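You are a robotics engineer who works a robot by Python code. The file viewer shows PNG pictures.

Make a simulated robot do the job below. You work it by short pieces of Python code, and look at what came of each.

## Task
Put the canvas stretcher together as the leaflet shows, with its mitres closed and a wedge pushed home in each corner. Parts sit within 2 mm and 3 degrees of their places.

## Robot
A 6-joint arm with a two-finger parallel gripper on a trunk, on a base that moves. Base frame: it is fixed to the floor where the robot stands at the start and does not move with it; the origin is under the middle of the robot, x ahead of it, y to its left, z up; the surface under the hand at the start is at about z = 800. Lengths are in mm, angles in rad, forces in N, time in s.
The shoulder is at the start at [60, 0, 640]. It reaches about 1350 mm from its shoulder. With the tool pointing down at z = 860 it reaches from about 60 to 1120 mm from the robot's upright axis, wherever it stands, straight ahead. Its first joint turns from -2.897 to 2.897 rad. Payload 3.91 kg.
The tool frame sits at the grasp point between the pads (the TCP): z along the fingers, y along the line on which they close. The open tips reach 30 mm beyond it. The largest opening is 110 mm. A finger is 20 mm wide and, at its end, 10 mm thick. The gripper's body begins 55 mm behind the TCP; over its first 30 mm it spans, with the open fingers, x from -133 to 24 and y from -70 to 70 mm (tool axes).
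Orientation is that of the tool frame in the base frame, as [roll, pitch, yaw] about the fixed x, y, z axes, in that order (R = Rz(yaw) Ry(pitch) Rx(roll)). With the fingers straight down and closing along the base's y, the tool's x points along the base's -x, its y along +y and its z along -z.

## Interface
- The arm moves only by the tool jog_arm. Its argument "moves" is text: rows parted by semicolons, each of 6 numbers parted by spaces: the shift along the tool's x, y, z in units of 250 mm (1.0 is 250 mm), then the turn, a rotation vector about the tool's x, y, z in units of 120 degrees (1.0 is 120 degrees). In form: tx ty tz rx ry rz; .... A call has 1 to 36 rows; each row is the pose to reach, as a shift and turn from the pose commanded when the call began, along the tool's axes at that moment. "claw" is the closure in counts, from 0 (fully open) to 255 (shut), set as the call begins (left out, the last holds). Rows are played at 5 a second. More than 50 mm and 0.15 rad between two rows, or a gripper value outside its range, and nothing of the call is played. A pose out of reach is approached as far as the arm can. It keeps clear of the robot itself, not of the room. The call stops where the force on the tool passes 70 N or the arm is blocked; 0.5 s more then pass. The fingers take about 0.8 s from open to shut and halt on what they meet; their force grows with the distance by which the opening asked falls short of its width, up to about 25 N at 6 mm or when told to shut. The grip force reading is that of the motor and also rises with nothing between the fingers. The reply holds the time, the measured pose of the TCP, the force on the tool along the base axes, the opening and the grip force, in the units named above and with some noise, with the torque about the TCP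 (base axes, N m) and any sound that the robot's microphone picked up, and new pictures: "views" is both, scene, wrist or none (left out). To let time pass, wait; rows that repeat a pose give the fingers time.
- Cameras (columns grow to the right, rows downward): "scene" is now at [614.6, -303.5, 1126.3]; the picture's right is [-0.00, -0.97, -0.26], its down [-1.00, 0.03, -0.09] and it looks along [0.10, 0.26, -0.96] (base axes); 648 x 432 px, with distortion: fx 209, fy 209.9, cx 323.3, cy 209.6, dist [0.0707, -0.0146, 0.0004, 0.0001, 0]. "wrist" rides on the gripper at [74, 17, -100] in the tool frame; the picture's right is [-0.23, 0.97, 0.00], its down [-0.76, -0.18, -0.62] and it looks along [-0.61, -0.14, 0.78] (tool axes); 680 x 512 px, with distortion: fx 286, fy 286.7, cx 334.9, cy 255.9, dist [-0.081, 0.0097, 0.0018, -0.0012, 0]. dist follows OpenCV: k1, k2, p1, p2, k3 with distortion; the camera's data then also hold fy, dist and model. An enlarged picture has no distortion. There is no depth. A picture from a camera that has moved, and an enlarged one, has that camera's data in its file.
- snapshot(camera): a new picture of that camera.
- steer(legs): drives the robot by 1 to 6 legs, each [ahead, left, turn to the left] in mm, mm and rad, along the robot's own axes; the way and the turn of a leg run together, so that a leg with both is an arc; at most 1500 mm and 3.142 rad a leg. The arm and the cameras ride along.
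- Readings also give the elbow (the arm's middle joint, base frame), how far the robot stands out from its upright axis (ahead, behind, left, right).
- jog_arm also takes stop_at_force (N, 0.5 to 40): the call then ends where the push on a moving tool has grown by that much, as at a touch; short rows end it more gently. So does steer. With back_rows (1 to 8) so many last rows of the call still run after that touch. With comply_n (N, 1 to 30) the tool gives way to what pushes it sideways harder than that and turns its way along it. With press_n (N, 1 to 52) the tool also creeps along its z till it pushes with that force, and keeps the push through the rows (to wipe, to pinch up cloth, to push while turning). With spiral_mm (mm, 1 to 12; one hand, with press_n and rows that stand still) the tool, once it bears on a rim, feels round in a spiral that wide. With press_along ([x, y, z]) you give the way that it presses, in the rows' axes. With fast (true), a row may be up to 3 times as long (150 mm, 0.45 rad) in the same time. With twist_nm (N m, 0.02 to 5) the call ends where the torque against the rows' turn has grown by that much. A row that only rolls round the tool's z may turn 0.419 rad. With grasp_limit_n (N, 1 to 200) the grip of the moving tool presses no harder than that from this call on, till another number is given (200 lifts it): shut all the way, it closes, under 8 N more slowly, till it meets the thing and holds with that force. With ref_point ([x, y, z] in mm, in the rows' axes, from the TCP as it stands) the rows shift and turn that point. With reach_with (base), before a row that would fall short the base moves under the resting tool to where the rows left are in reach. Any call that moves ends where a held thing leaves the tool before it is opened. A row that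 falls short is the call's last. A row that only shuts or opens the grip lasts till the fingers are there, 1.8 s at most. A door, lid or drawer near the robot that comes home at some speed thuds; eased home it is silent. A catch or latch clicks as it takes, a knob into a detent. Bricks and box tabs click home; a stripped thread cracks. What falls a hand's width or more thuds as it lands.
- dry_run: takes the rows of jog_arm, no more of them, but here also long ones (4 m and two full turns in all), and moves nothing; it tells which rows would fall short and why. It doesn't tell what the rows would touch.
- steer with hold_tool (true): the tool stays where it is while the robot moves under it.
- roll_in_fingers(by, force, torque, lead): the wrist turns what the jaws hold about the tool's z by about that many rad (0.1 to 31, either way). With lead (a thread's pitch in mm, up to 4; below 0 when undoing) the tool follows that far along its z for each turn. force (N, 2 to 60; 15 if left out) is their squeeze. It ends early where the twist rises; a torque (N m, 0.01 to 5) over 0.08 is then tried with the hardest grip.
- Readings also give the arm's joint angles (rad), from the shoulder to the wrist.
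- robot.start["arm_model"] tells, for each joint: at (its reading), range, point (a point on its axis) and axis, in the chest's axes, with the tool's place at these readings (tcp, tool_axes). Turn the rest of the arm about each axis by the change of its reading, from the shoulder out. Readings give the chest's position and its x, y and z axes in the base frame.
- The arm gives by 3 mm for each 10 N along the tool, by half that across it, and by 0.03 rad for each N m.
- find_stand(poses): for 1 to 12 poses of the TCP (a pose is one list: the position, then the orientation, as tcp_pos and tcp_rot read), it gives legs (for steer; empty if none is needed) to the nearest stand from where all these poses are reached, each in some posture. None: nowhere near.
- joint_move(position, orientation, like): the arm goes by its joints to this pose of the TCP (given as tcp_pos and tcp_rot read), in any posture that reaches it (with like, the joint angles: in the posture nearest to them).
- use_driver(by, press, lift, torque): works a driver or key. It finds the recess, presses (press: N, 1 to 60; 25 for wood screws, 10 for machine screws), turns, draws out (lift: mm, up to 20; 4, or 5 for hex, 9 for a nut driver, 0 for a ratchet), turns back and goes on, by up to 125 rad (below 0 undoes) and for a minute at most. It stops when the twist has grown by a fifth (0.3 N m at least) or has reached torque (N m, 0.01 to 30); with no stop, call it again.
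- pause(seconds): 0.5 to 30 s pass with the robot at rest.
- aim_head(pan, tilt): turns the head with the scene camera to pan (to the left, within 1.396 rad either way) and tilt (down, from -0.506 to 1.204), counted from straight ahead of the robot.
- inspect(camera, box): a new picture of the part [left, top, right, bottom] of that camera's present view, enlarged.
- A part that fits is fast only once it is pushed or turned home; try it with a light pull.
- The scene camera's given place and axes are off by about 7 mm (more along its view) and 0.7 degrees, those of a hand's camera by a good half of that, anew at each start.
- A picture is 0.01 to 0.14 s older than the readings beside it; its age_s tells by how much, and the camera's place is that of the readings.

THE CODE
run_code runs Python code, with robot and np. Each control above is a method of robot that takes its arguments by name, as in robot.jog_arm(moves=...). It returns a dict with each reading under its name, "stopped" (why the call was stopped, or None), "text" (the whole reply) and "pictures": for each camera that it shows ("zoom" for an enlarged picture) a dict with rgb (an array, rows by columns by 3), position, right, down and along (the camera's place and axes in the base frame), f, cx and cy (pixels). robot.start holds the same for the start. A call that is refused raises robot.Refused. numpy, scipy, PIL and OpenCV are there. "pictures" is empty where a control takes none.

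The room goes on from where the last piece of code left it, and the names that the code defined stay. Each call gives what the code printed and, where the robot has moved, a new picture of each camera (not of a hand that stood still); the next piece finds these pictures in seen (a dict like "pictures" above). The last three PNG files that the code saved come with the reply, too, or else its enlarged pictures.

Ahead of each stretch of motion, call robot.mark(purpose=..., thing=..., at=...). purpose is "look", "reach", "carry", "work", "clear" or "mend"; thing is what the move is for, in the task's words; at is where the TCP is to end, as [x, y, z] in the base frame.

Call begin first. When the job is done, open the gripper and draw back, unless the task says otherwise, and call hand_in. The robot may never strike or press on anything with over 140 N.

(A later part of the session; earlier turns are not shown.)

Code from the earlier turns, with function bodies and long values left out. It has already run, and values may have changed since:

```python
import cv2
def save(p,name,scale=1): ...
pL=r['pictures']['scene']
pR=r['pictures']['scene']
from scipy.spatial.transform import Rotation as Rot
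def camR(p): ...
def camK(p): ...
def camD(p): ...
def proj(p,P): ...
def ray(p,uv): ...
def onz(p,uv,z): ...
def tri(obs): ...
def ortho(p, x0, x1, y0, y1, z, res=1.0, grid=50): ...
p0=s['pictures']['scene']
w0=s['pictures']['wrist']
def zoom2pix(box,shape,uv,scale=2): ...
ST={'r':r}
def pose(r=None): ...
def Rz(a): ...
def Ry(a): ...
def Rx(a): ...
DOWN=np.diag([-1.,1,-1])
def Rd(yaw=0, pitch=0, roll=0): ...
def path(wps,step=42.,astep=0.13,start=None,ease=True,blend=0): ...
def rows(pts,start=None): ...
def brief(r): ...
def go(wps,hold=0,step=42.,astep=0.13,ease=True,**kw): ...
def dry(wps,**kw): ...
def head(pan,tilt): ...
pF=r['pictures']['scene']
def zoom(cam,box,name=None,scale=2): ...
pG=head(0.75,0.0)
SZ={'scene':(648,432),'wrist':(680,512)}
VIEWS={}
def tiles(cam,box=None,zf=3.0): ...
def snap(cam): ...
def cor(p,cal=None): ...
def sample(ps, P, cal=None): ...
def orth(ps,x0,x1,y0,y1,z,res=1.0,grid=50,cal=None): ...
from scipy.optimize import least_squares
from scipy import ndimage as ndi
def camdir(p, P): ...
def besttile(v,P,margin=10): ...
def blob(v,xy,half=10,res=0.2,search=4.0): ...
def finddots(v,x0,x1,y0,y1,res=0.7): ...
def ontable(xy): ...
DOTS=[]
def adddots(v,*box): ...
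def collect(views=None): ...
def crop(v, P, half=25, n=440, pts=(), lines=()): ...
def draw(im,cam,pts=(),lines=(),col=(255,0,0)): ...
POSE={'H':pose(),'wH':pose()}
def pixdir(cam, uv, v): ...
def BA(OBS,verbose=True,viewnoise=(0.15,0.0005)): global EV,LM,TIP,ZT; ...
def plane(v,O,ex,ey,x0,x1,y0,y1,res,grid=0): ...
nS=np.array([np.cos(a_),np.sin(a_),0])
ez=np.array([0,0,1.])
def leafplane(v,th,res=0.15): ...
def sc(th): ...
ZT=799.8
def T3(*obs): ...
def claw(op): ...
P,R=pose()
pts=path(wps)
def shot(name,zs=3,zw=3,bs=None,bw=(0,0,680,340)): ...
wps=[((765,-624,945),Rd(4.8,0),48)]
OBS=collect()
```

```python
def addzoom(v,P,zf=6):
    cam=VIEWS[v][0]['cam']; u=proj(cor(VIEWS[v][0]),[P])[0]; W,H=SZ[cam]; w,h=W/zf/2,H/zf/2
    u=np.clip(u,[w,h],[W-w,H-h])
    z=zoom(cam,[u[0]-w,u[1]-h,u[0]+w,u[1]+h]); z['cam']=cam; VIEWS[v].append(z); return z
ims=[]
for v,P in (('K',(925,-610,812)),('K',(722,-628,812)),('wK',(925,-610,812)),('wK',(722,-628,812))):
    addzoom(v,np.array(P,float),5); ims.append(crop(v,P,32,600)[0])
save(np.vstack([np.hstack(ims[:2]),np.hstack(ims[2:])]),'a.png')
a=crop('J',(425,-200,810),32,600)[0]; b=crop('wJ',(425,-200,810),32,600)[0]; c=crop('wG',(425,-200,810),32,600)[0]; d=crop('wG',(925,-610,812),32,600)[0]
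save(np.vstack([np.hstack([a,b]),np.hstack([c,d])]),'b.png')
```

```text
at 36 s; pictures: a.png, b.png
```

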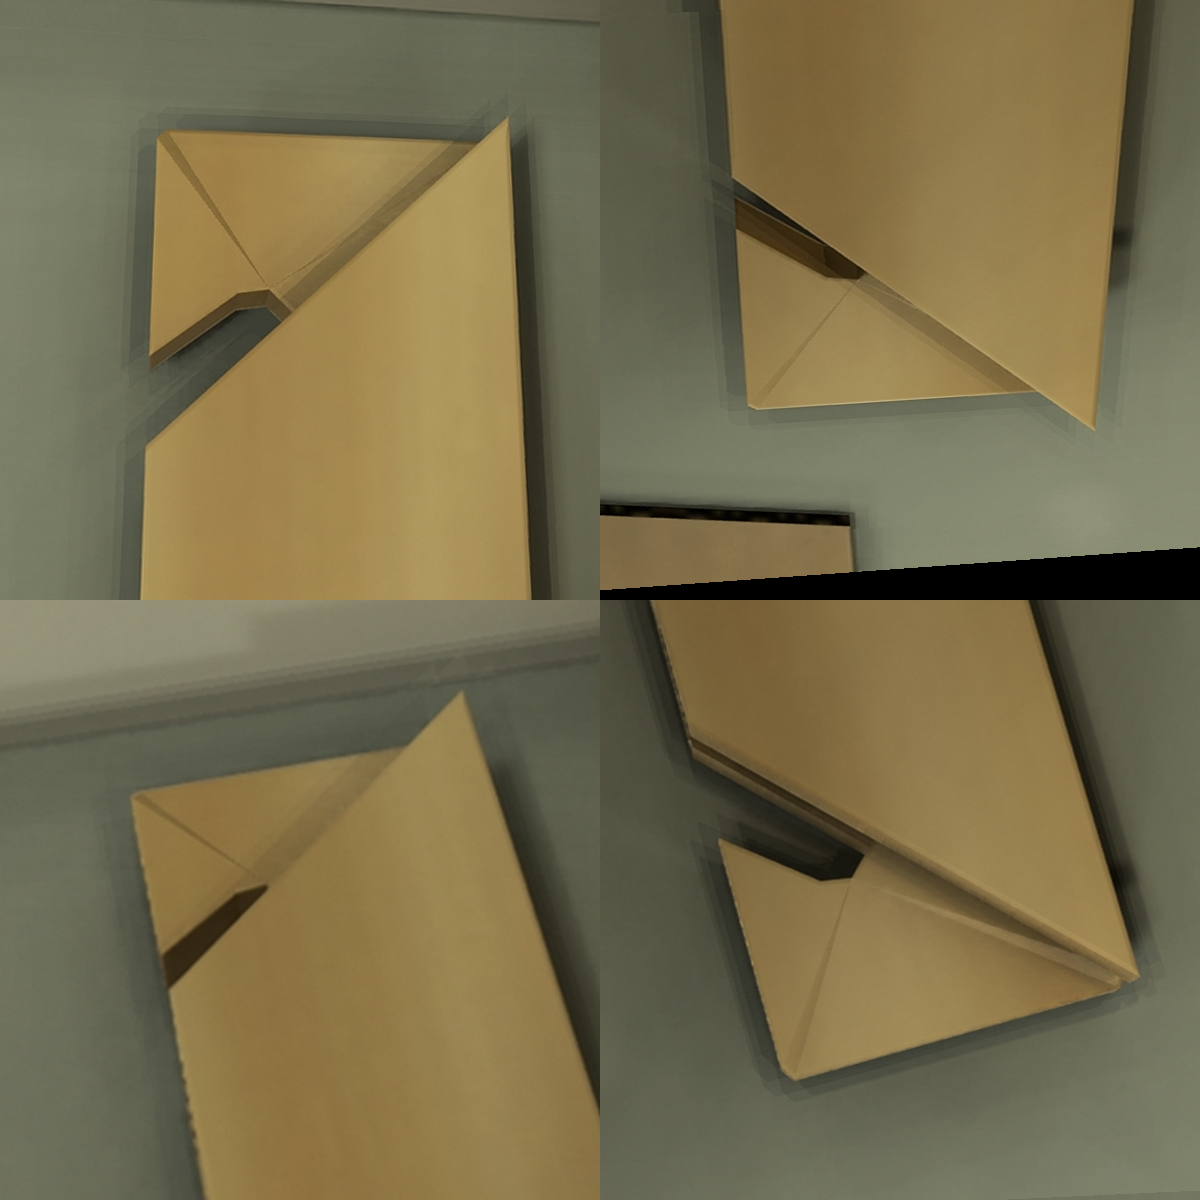

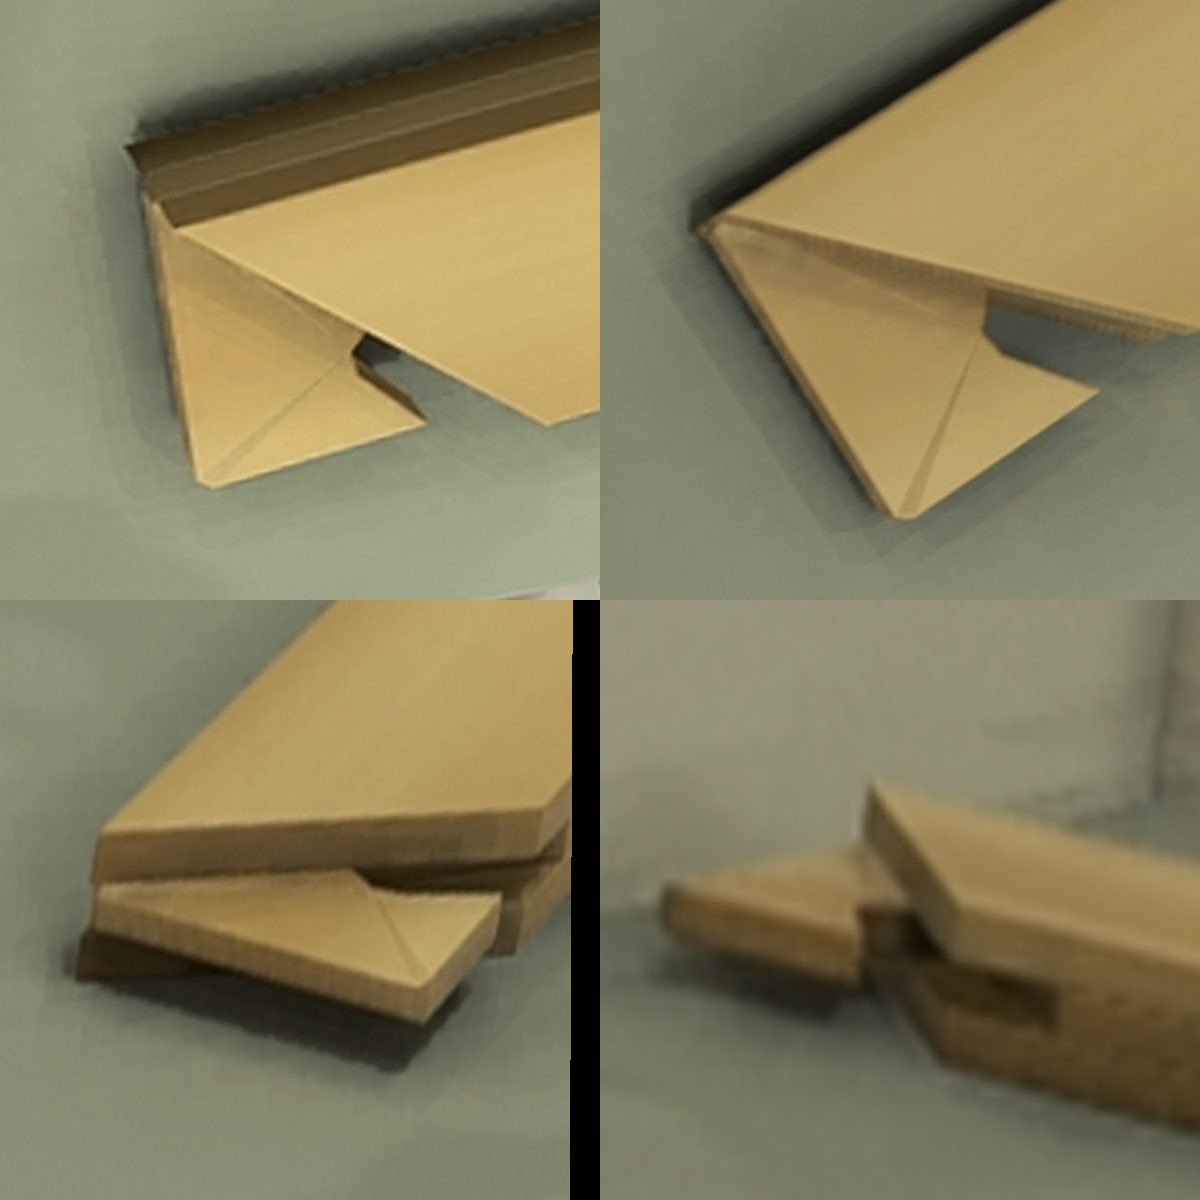

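```python
def barpoly(L,W=38.): return np.array([[-L/2,-W/2],[L/2,-W/2],[L/2-W,W/2],[-L/2+W,W/2]])   # counter-clockwise; outer edge at -y
SHORT=barpoly(240); LONG=barpoly(300)
def xf(poly,q):
    # q = x,y,yaw(deg),z of the top face, pitch(deg, nose up), roll(deg)
    q=list(q)+[0,0][:max(0,6-len(q))]; R=Rz(q[2])@Ry(-q[4])@Rx(q[5]); poly=np.atleast_2d(poly)
    pl=poly if poly.shape[1]==3 else np.c_[poly,np.zeros(len(poly))]
    return pl@R.T+[q[0],q[1],q[3]]
def edgeobs(v,segs,w=2.0,step=4.0,thr=5.0,trim=2.5,mask=None):
    out=[]; ps=VIEWS[v]; qs=[cor(p) for p in ps]
    for k,(A,B) in segs.items():
        L=np.linalg.norm(B-A); t=(B-A)/L; nrm=np.cross(t,ez); nrm/=np.linalg.norm(nrm)   # outward for a ccw polygon
        for s_ in np.linspace(trim,L-trim,max(2,int(L/step))):
            P=A+t*s_
            if mask is not None and not mask(v,P): continue
            best=None
            for p,q in zip(ps,qs):
                uv=proj(q,[P-nrm*w*1.3,P+nrm*w*1.3]); H,W=p['rgb'].shape[:2]; m=min(uv.min(),W-1-uv[:,0].max(),H-1-uv[:,1].max())
                if m>4:
                    sc=round(p['f']/150)*1000+m
                    if best is None or sc>best[0]: best=(sc,p,q,np.linalg.norm(uv[1]-uv[0])/(2.6*w))
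            if best is None: continue
            _,p,q,ppm=best; ds=0.25/ppm; o=np.arange(-w*1.3,w*1.3,ds)
            if len(o)<12: continue
            G=P+o[None,:,None]*nrm+np.linspace(-1,1,7)[:,None,None]*t*min(1.5,step/2)
            uv=proj(q,G.reshape(-1,3)).astype(np.float32).reshape(7,-1,2)
            pr=cv2.remap(p['rgb'].astype(np.float32),uv[...,0],uv[...,1],cv2.INTER_LINEAR).mean(0)
            g=np.linalg.norm(ndi.gaussian_filter1d(pr,3.0,axis=0,order=1,mode='nearest'),axis=1)*4
            ok=np.abs(o)<=w; pk=[i for i in range(1,len(o)-1) if ok[i] and g[i]>=g[i-1] and g[i]>g[i+1] and g[i]>max(thr,0.3*g[ok].max())]
            if not pk: continue
            i=pk[0]; near=[j for j in pk if o[j]-o[i]<max(0.6,2.5/ppm)]; i=max(near,key=lambda j:g[j])
            inside=pr[max(0,i-16):max(1,i-10)].mean(0)
            if inside[0]-inside[2]<18: continue     # wood is warm-coloured
            di=0.5*(g[i-1]-g[i+1])/(g[i-1]-2*g[i]+g[i+1]); Q=P+nrm*(o[i]+di*ds); d=Q-q['position']
            out.append((k,q['position'],d/np.linalg.norm(d),max(0.06,0.3/ppm),Q,v))
    return out
def fitpoly(vs,poly,q0,free=(0,1,2),edges=None,ws=(3.0,1.5,0.8),mask=None,verbose=True,**kw):
    q=np.array(list(q0)+[0,0][:max(0,6-len(q0))],float); n=len(poly); edges=edges or [(i,(i+1)%n) for i in range(n)]; free=list(free)
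    for w in ws:
        V=xf(poly,q); ob=[o for v in vs for o in edgeobs(v,{e:(V[e[0]],V[e[1]]) for e in edges},w,mask=mask,**kw)]
        I=np.array([o[0] for o in ob]); O=np.array([o[1] for o in ob]); D=np.array([o[2] for o in ob]); S=np.array([o[3] for o in ob])
        def res(x):
            qq=q.copy(); qq[free]=x; V=xf(poly,qq); A=V[I[:,0]]; t=V[I[:,1]]-A; c=np.cross(t,D); c/=np.linalg.norm(c,axis=1,keepdims=True)
            return np.einsum('ij,ij->i',O-A,c)/S
        so=least_squares(res,q[free],loss='cauchy',f_scale=2.0); q[free]=so.x
    e=res(so.x)*S
    if verbose:
        print('fit',q.round(2),'n',len(ob),'|',' '.join('%s%s:%d/%.2f'%(v,ed,k.sum(),np.median(e[k])) for v in vs for ed in edges for k in [np.array([o[0]==ed and o[5]==v for o in ob])] if k.any()).replace(', ','-'))
    return q
qS2=fitpoly(['K'],SHORT,(825.5,-621.3,4.8,817.8))
qS2=fitpoly(['K','wK'],SHORT,qS2,free=(0,1,2,3),ws=(1.0,0.8))
fitpoly(['K'],SHORT,qS2,free=(0,1,2,3),ws=(1.0,0.8))
qS1=fitpoly(['J'],SHORT,(444.5,-298,101.3,817.8)); qS1=fitpoly(['J','wJ'],SHORT,qS1,free=(0,1,2,3),ws=(1.2,1.0))
qL2=fitpoly(['H','wH'],LONG,(432,912.4,92.1,817.8),free=(0,1,2,3))
def showfit(v,poly,q,half=14,n=330,idx=None):
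    V=xf(poly,q); ls=[(V[i],V[(i+1)%len(V)]) for i in range(len(V))]
    return np.hstack([crop(v,V[i],half,n,[V[i]],())[0] for i in (idx or range(len(V)))])
save(np.vstack([showfit('K',SHORT,qS2),showfit('wK',SHORT,qS2),showfit('J',SHORT,qS1)]),'a.png')
```

```text
fit [ 825.67 -621.41    4.74  817.8     0.      0.  ] n 125 | K(0-1):59/0.02 K(1-2):13/0.06 K(2-3):40/-0.01 K(3-0):13/0.21
fit [ 825.69 -621.43    4.74  817.58    0.      0.  ] n 237 | K(0-1):59/-0.01 K(1-2):13/0.01 K(2-3):40/-0.04 K(3-0):13/0.08 wK(0-1):59/-0.43 wK(2-3):40/-0.21 wK(3-0):13/-0.07
fit [ 825.73 -621.44    4.74  817.52    0.      0.  ] n 126 | K(0-1):60/-0.01 K(1-2):13/0.02 K(2-3):40/-0.04 K(3-0):13/0.02
fit [ 443.52 -297.32  101.25  817.8     0.      0.  ] n 108 | J(0-1):59/0.01 J(1-2):9/0.00 J(2-3):40/0.02
fit [ 443.58 -297.32  101.26  817.9     0.      0.  ] n 211 | J(0-1):58/0.00 J(1-2):9/-0.00 J(2-3):40/0.03 J(3-0):2/0.02 wJ(0-1):59/-0.07 wJ(1-2):3/-0.95 wJ(2-3):40/-0.06
fit [432.52 912.44  92.08 817.09   0.     0.  ] n 296 | H(0-1):75/-0.10 H(1-2):12/-0.01 H(2-3):39/-0.02 H(3-0):13/-0.35 wH(0-1):75/-0.12 wH(1-2):13/-0.13 wH(2-3):56/-0.09 wH(3-0):13/-0.68
at 36 s; pictures: a.png
```

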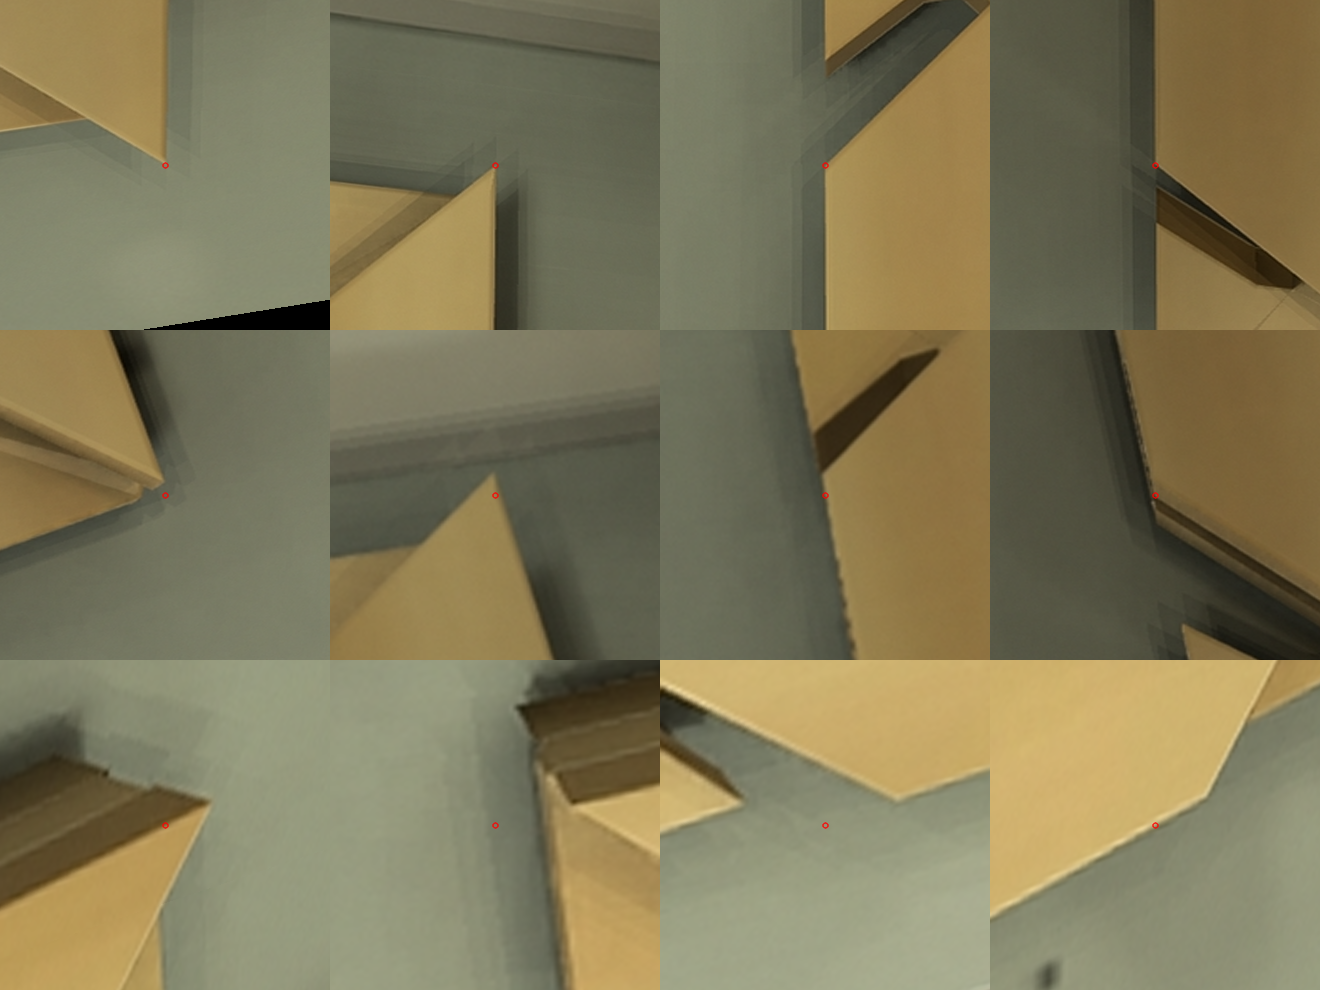

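```python
LOG=[]
def go(wps,hold=0,step=42.,astep=0.13,ease=True,**kw):
    st=pose(); pts=path(wps,step,astep,ease=ease); pts+= [pts[-1]]*hold
    assert len(pts)<=36,len(pts)
    r=robot.jog_arm(moves=rows(pts),**kw); ST['r']=r; brief(r); P,R=pose()
    print('    err',(P-pts[-1][0]).round(2),np.degrees(Rot.from_matrix(R@pts[-1][1].T).as_rotvec()).round(2),'rows',len(pts))
    LOG.append((st,pts[-1],(P,R),r['joint angles'],r['stopped'])); return r
def brief(r):
    R=Rot.from_euler('xyz',r['tcp_rot']).as_matrix(); e=Rot.from_matrix(R@DOWN.T).as_euler('ZYX',degrees=True)
    print('t',r['time_s'],'tcp',r['tcp_pos'],'yaw/pitch/roll %.2f %.2f %.2f'%(e[0],-e[1],e[2]),'F',r['wrist_force'],'T',r['wrist_torque'],'open',r['opening'],'grip',r['grip_force'],'stopped',r['stopped'])
    extra=[l for l in r['text'].split('\n') if l.split(':')[0] not in ('time_s','tcp_pos','tcp_rot','wrist_force','wrist_torque','opening','grip_force','joint angles','elbow','robot x, y, heading','stands out','chest position','chest axes','head pan, tilt',"joints allow a turn about the tool's z of")]
    if extra: print('   ',extra)
G=xf([[-10,0]],qS2)[0]; G[2]=833.5; Rg=Rd(qS2[2],0); print(G)
robot.mark(purpose='reach',thing='first short bar',at=list(G.round(1)))
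r=go([(G+[-3,0,40],Rg,35),(G+[0,0,3],Rg,15)],hold=1,views='both')
```

```text
[ 815.71942392 -622.26021931  833.5       ]
t 37.9 tcp [814.8, -623.5, 835.9] yaw/pitch/roll 4.96 0.23 0.15 F [0.8, -0.3, -0.2] T [0.03, 0.01, -0.01] open 59.9 grip 0.0 stopped None
    err [-0.92 -1.24 -0.6 ] [ 0.17 -0.22  0.22] rows 8
at 38 s; pictures: scene, wrist
```

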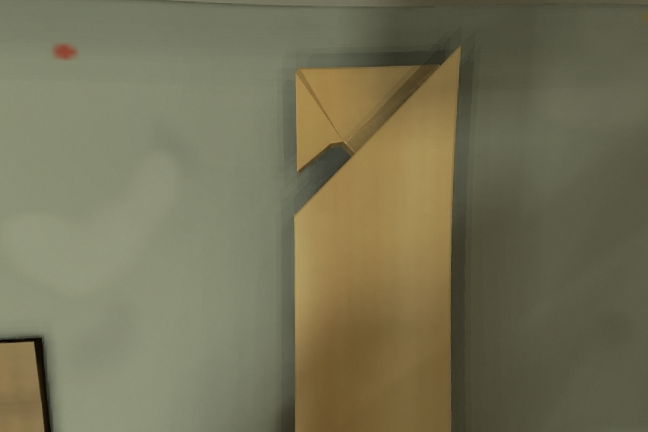

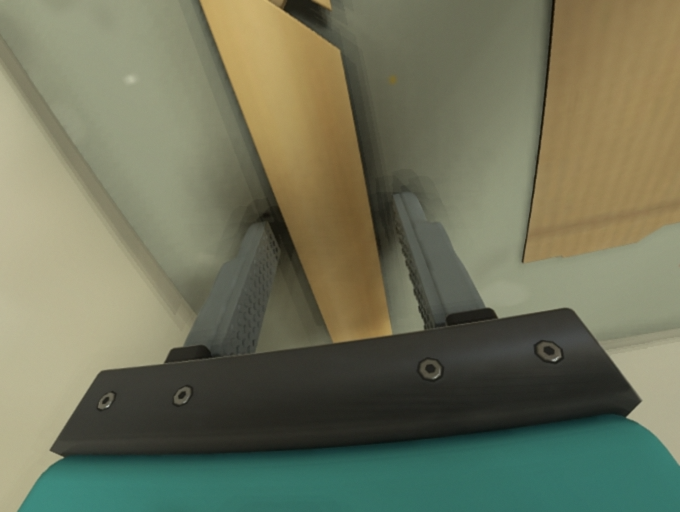

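```python
r=go([(G,Rg,3)],hold=5,claw=255)
shot('L',3,0,bs=[200,0,560,432])
qh=fitpoly(['L'],SHORT,qS2,free=(0,1,2,3),edges=[(0,1),(1,2),(2,3)],ws=(2,1,0.5),step=2)
def inhand(q,P=None,R=None):
    if P is None: P,R=pose()
    Rb=Rz(q[2])@Ry(-q[4])@Rx(q[5]); return R.T@(np.array([q[0],q[1],q[3]])-P),R.T@Rb
def fromhand(H,P=None,R=None):
    if P is None: P,R=pose()
    c=P+R@H[0]; e=Rot.from_matrix(R@H[1]).as_euler('ZYX',degrees=True); return np.array([c[0],c[1],e[0],c[2],-e[1],e[2]])
def handfor(H,q):
    q=list(q)+[0,0][:max(0,6-len(q))]; Rb=Rz(q[2])@Ry(-q[4])@Rx(q[5]); R=Rb@H[1].T; return np.array([q[0],q[1],q[3]])-R@H[0],R
HS=inhand(qh); print(HS[0].round(2),Rot.from_matrix(DOWN@HS[1]).as_euler('ZYX',degrees=True).round(2))
print(fitpoly(['L'],SHORT,qh,free=(0,1,2,3,4),edges=[(0,1),(1,2),(2,3)],ws=(0.5,),step=2))
```

```text
t 39.2 tcp [816.2, -622.3, 834.8] yaw/pitch/roll 4.85 -0.11 0.09 F [-0.8, 0.4, 2.0] T [-0.07, 0.12, -0.02] open 37.7 grip 25.0 stopped None
    ['mean force: [-0.3, -0.49, 2.52]']
    err [ 0.48 -0.04  1.3 ] [0.08 0.12 0.1 ] rows 6
fit [ 826.18 -620.52    4.78  817.67    0.      0.  ] n 96 | L(0-1):44/-0.00 L(1-2):26/0.00 L(2-3):26/0.00
[-10.13   0.9   17.11] [-0.07 -0.11 -0.09]
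fit [ 8.2619e+02 -6.2052e+02  4.7700e+00  8.1769e+02 -2.0000e-02  0.0000e+00] n 97 | L(0-1):45/-0.00 L(1-2):26/0.00 L(2-3):26/-0.00
[ 8.26185960e+02 -6.20518847e+02  4.77306285e+00  8.17692142e+02
 -1.68834040e-02  0.00000000e+00]
at 39 s; pictures: scene, wrist, 181_zoom.png, 182_zoom.png, 183_zoom.png
```

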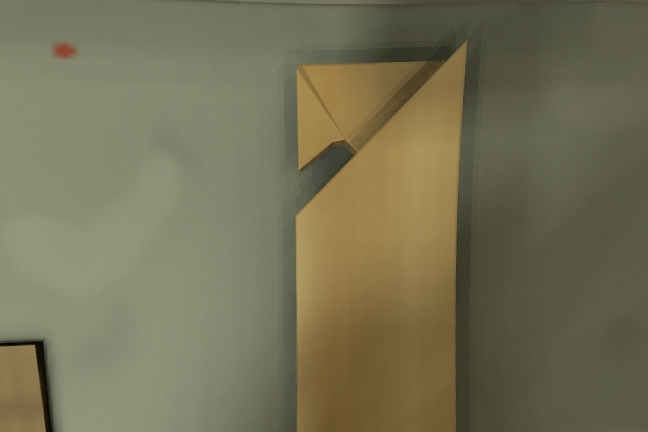

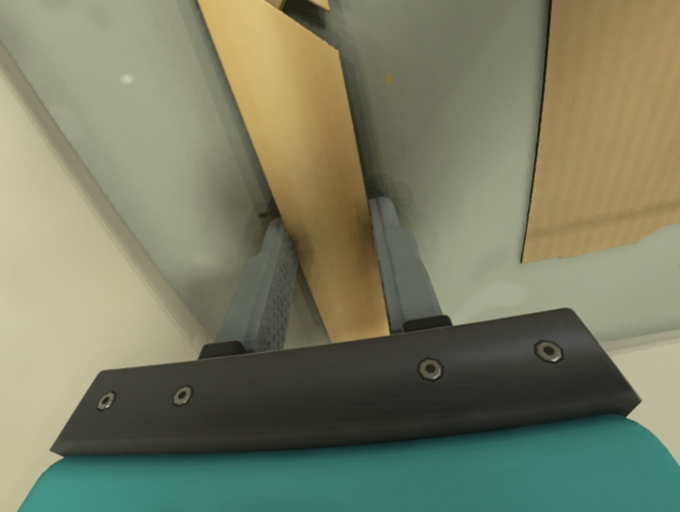

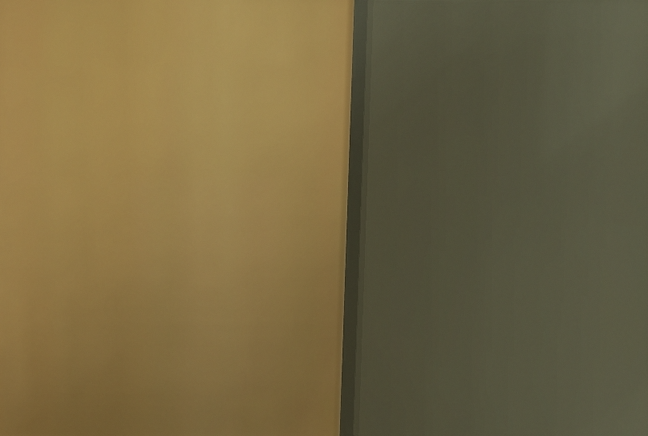

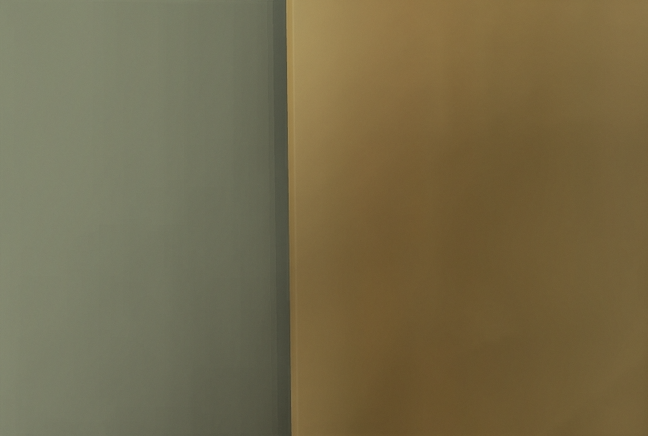

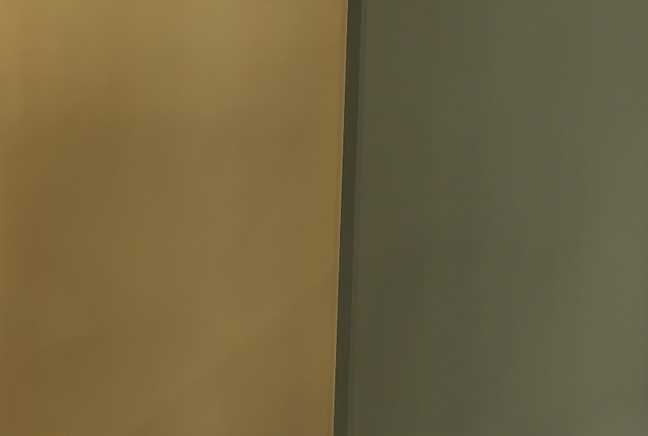

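```python
P,R=pose()
robot.mark(purpose='carry',thing='first short bar',at=[368,840,870])
wps=[(P+[-8,2,30],R,20),((740,-570,985),R,46),((335,130,1090),Rd(3,0),48)]
pts=path(wps); print(len(pts),robot.dry_run(moves=rows(pts))['text'])
r=go(wps)
r=robot.steer(legs=[[8,450,0]]); ST['r']=r; print(r['text'])
```

```text
24 every row is in reach
t 45.3 tcp [336.0, 132.8, 1085.5] yaw/pitch/roll 3.07 -0.00 0.09 F [0.1, 0.5, -1.4] T [0.0, 0.0, 0.0] open 37.7 grip 25.4 stopped None
    err [ 1.   2.8 -4.5] [0.09 0.   0.07] rows 24
time_s: 48.0
tcp_pos: [346.3, 585.2, 1085.8]
tcp_rot: [-3.136, 0.0, -3.092]
wrist_force: [-0.7, -0.2, -0.7]
wrist_torque: [0.02, 0.0, -0.04]
opening: 37.7
grip_force: 25.1
joint angles: [-0.456, -0.478, 0.0, 1.943, -0.005, 1.679, 0.401]
elbow: [-138.3, 347.5, 1190.5]
robot x, y, heading: [7.2, 452.6, -0.003]
stands out: [462.0, 305.0, 305.0, 305.0]
chest position: [68.9, 452.0, 639.1]
chest axes: [[1.0, -0.0016, -0.0007], [0.0016, 1.0, 0.0003], [0.0007, -0.0003, 1.0]]
head pan, tilt: [0.002, 0.052]
at 48 s; pictures: scene, wrist
```

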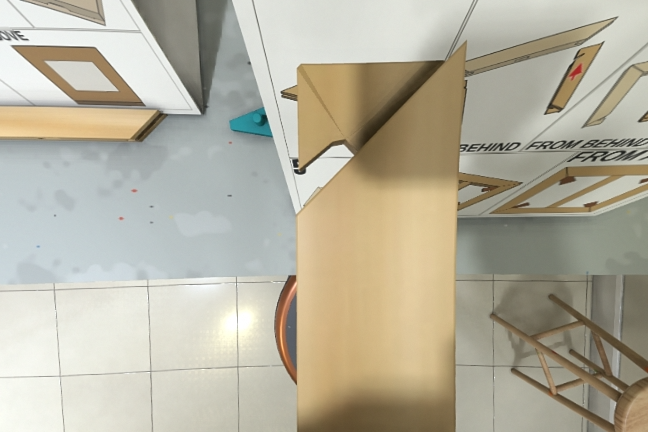

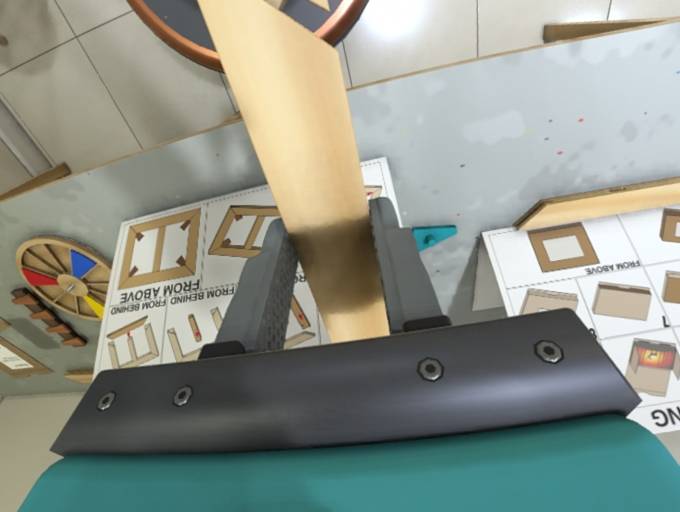

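```python
qL2=np.array([524.0,978.5,92.45,817.7,0,0])
def homeS(qL,side,back=0,up=0):
    # pose of a short bar seated in the long bar qL; side -1 = right (outer edge to -y), +1 = left
    c=xf([[side*131,101+back]],qL)[0]
    return np.array([c[0],c[1],qL[2]-90 if side<0 else qL[2]+90,qL[3]+up,0,0])
Pt,Rt=handfor(HS,homeS(qL2,-1,55,70)); print(Pt)
wps=[((355,760,1035),Rt,46),(Pt,Rt,40)]
r=go(wps,hold=1)
shot('M',3,3,bs=[0,0,648,300])
save(orth(VIEWS['M'],400,600,700,1150,817.7,0.33,20),'a.png')
save(orth(VIEWS['wM'],280,600,700,1200,817.7,0.4,20),'b.png')
```

```text
[363.69737414 839.58197184 904.82651618]
t 51.2 tcp [362.3, 838.0, 905.3] yaw/pitch/roll 2.44 -0.06 0.15 F [-0.8, -0.7, -1.0] T [-0.01, 0.02, 0.01] open 37.7 grip 25.0 stopped None
    err [-1.4  -1.58  0.47] [ 0.06 -0.05 -0.08] rows 11
at 51 s; pictures: scene, wrist, a.png, b.png
```

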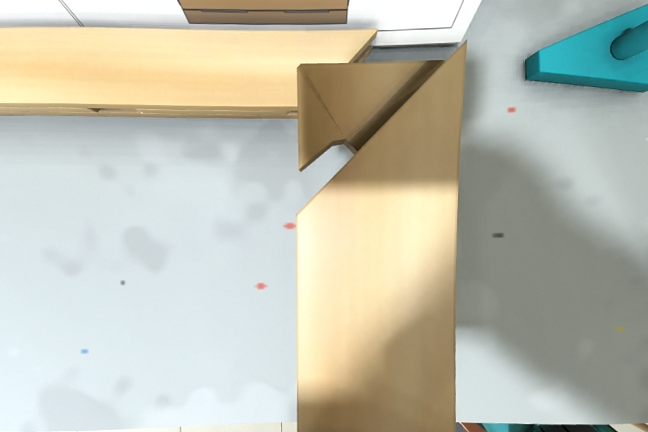

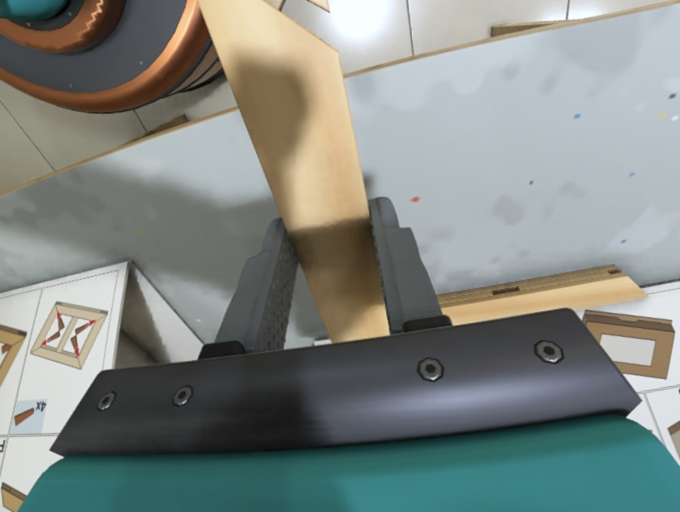

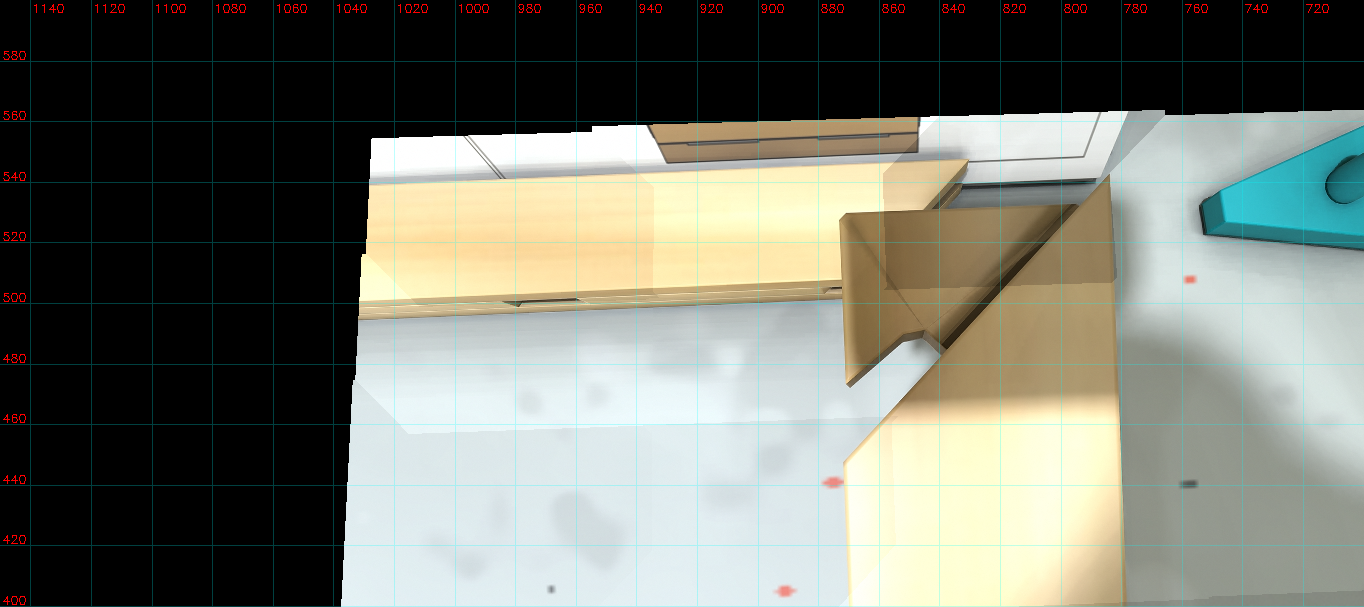

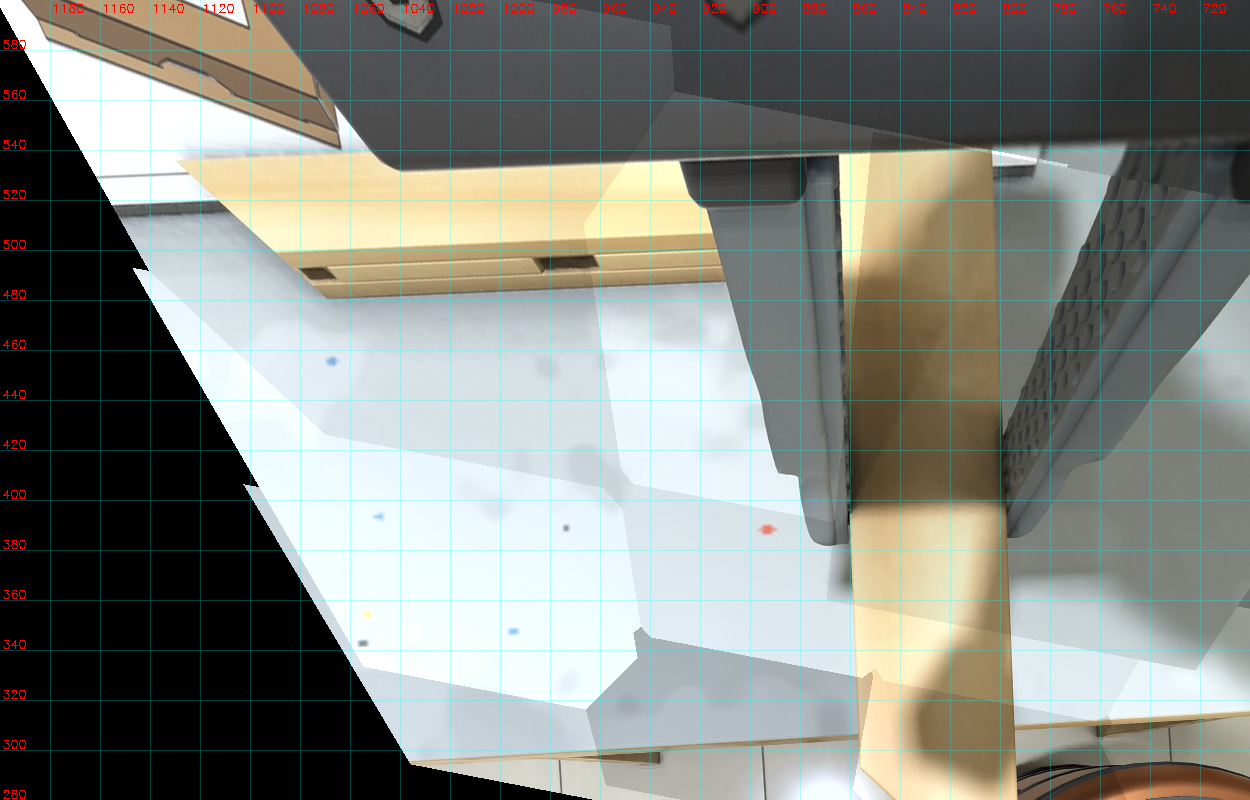

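```python
def dotcheck(v):
    o=[(xy,b[0][:2]-xy) for xy in DOTS for b in [blob(v,xy)] if b is not None]
    if o: 
        d=np.array([x[1] for x in o]); print(v,len(o),'median',np.median(d,0).round(2),'spread',d.std(0).round(2))
    else: print(v,'no dots')
dotcheck('M'); dotcheck('wM')
qL2=np.array([522.5,979.7,92.45,817.7,0,0])
m=lambda v,P:(P[1]>878 or P[0]>534) if v=='M' else (P[1]>935 and (P[0]<525 or P[1]>1070))
qL2=fitpoly(['M'],LONG,qL2,edges=[(0,1),(2,3),(3,0)],mask=m,step=2,ws=(2,1,0.6))
fitpoly(['wM'],LONG,qL2,edges=[(0,1),(1,2),(2,3)],mask=m,step=2,ws=(2,1))
qh=fitpoly(['M'],SHORT,fromhand(HS),free=(0,1,2,3,4),edges=[(0,1),(1,2),(2,3)],ws=(1,0.5),step=2)
H2=inhand(qh); print(H2[0].round(2),Rot.from_matrix(DOWN@H2[1]).as_euler('ZYX',degrees=True).round(2))
save(showfit('M',LONG,qL2,10,500,[0]),'a.png')
```

```text
M 5 median [ 0.21 -0.07] spread [0.11 0.21]
wM 7 median [1.37 0.12] spread [0.09 0.39]
fit [522.2  979.12  92.5  817.7    0.     0.  ] n 186 | M(0-1):99/-0.03 M(2-3):78/-0.03 M(3-0):9/-0.00
fit [523.1  979.26  92.4  817.7    0.     0.  ] n 133 | wM(0-1):29/-0.13 wM(1-2):26/0.00 wM(2-3):78/-0.03
fit [3.7268e+02 8.3989e+02 2.2500e+00 8.8866e+02 6.0000e-02 6.0000e-02] n 95 | M(0-1):44/-0.00 M(1-2):26/-0.00 M(2-3):25/0.01
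[-10.46   1.4   16.63] [-0.19 -0.11 -0.09]
at 51 s; pictures: a.png
```

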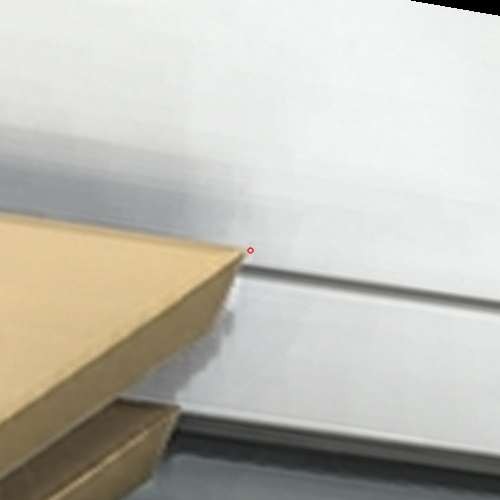

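```python
for v in ('H','J','K','L','M'):
    P,R=POSE[v]
    for c in (v,'w'+v):
        p=VIEWS[c][0]; print(c,(R.T@(p['position']-P)).round(2),Rot.from_matrix(R.T@camR(p).T).as_euler('xyz',degrees=True).round(2),end='   ')
    print()
# the held bar in the camera's own axes, both times
for v,q in (('L',fromhand(HS,*POSE['L'])),('M',qh)):
    c=cor(VIEWS[v][0]); print(v,((xf(SHORT,q)[1:3]-c['position'])@camR(c).T).round(2).tolist())
```

```text
H [-80.77  -0.37 -27.57] [-17.34  -0.14 -90.08]   wH [ 73.32  16.86 -99.75] [-3.8350e+01  2.0000e-02  1.0309e+02]   
J [-106.3     1.01  -30.6 ] [-2.940e+00 -1.000e-02 -9.013e+01]   wJ [ 72.53  16.9  -99.91] [-3.8530e+01 -7.0000e-02  1.0297e+02]   
K [-104.5     0.11  -30.41] [-3.010e+00 -3.000e-02 -8.998e+01]   wK [  73.95   17.92 -101.05] [-38.57  -0.21 103.15]   
L [-104.48    0.82  -31.31] [ -2.91  -0.11 -90.09]   wL [  73.72   17.23 -101.03] [-3.8700e+01 -2.0000e-02  1.0305e+02]   
M [-104.61    1.13  -31.8 ] [ -2.89  -0.11 -90.03]   wM [  73.17   18.89 -100.48] [-3.8650e+01  3.0000e-02  1.0309e+02]   
L [[31.15, -36.76, 47.87], [-6.69, 1.31, 50.45]]
M [[31.18, -36.93, 47.88], [-6.69, 1.11, 50.45]]
at 51 s; pictures: none, as the robot has not moved
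```

```python
HS=H2
Pt,Rt=handfor(HS,homeS(qL2,-1,44,1.8)); print(Pt)
r=go([(Pt+ez*25-nS*2,Rt,30),(Pt,Rt,12)],hold=2)
def measure_right(name):
    global qL2,qh,HS
    shot(name,3,0,bs=[0,0,500,432])
    qh=fitpoly([name],SHORT,fromhand(HS),free=(0,1,2,3,4),edges=[(0,1),(1,2),(2,3)],ws=(1.5,0.6),step=2)
    qh=fitpoly([name],SHORT,fromhand(HS),free=(0,1,2,3),edges=[(0,1),(1,2),(2,3)],ws=(1.5,0.6),step=2)
    HS=inhand(qh)
measure_right('N')
save(orth(VIEWS['N'],420,560,790,980,817.7,0.16,10),'a.png')
```

```text
[372.70081819 840.00750901 836.14762149]
t 52.9 tcp [372.7, 841.8, 837.0] yaw/pitch/roll 2.90 -0.29 -0.03 F [0.6, -0.4, -1.2] T [-0.02, -0.01, -0.01] open 37.7 grip 25.0 stopped None
    ['mean force: [0.14, 0.52, -0.69]']
    err [-0.    1.79  0.85] [-0.13  0.17  0.21] rows 8
Traceback (most recent call last):
  File "code38", line 11, in <module>
    measure_right('N')
    ~~~~~~~~~~~~~^^^^^
  File "code38", line 8, in measure_right
    qh=fitpoly([name],SHORT,fromhand(HS),free=(0,1,2,3,4),edges=[(0,1),(1,2),(2,3)],ws=(1.5,0.6),step=2)
  File "code31", line 45, in fitpoly
    so=least_squares(res,q[free],loss='cauchy',f_scale=2.0); q[free]=so.x
  File "code31", line 43, in res
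    qq=q.copy(); qq[free]=x; V=xf(poly,qq); A=V[I[:,0]]; t=V[I[:,1]]-A; c=np.cross(t,D); c/=np.linalg.norm(c,axis=1,keepdims=True)
                                                ~^^^^^
IndexError: too many indices for array: array is 1-dimensional, but 2 were indexed
at 53 s; pictures: scene, wrist, 229_zoom.png, 230_zoom.png, 231_zoom.png
```

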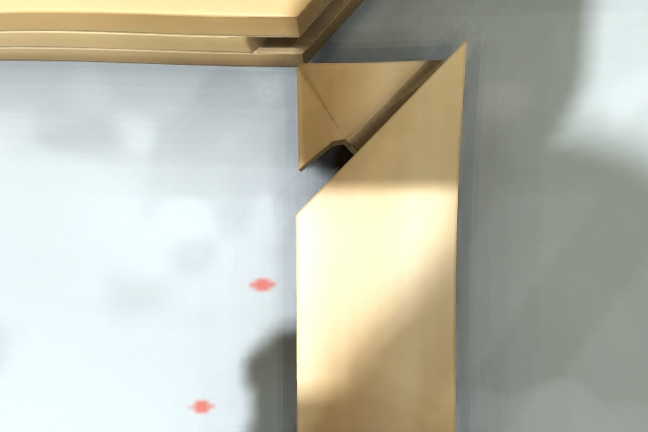

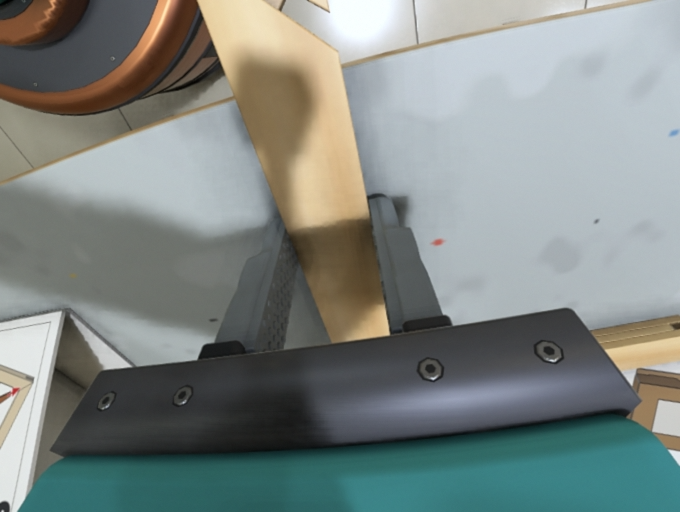

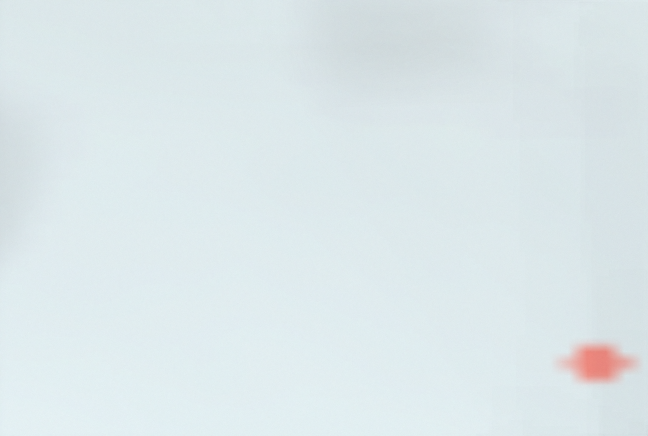

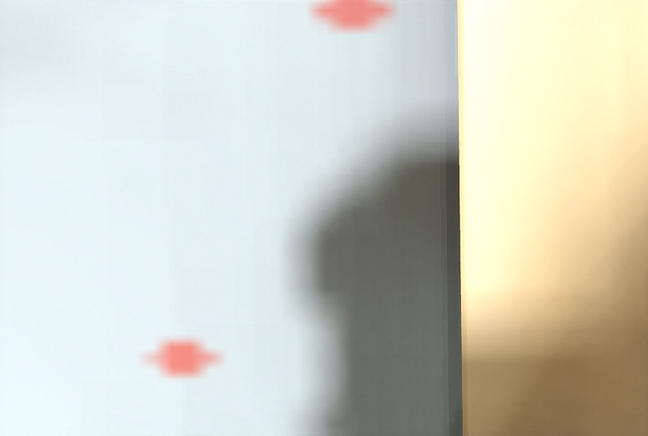

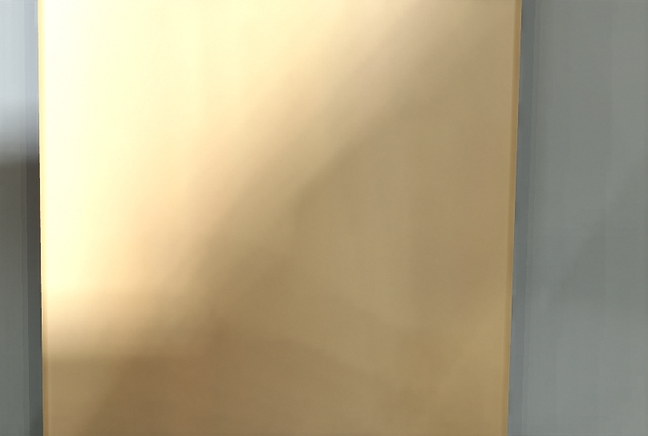

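```python
def campose(v): 
    c=cor(VIEWS[v][0]); return c['position'],camR(c).T
def camtool(v):
    P,R=POSE[v]; p=VIEWS[v][0]; return (R.T@(p['position']-P)).round(2),Rot.from_matrix(R.T@camR(p).T).as_euler('xyz',degrees=True).round(2)
print(camtool('N'),camtool('wN'))
qM=fromhand(H2,*POSE['M']); HC=inhand(qM,*campose('M'))
qh=fitpoly(['N'],SHORT,fromhand(HC,*campose('N')),free=(0,1,2,3),edges=[(0,1),(1,2),(2,3)],ws=(1.0,0.6),step=2)
print('predicted',fromhand(HC,*campose('N')).round(2),'from tcp',fromhand(H2).round(2))
dotcheck('N')
V=xf(LONG,qL2)
im,c=crop('N',V[3]-[3,0,6],16,900,[V[3],V[3]-ez*6,V[3]-ez*12,V[3]-ez*18]+list(xf([[120,19,-6.5],[118,19,-6.5]],qh)))
save(im,'a.png')
save(orth(VIEWS['N'],420,560,790,980,817.7,0.16,10),'b.png')
```

```text
(array([-104.57,   -0.21,  -30.32]), array([ -2.88,  -0.15, -89.98])) (array([ 73.18,  17.94, -99.35]), array([-38.63,   0.14, 103.19]))
fit [ 3.8303e+02  8.4240e+02  2.7100e+00  8.1881e+02 -1.6000e-01 -9.0000e-02] n 97 | N(0-1):45/-0.00 N(1-2):26/-0.00 N(2-3):26/0.00
predicted [ 3.8303e+02  8.4248e+02  2.6600e+00  8.1882e+02 -1.6000e-01 -9.0000e-02] from tcp [ 3.8300e+02  8.4371e+02  2.7100e+00  8.2032e+02 -1.7000e-01 -1.3000e-01]
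N no dots
at 53 s; pictures: a.png, b.png
```

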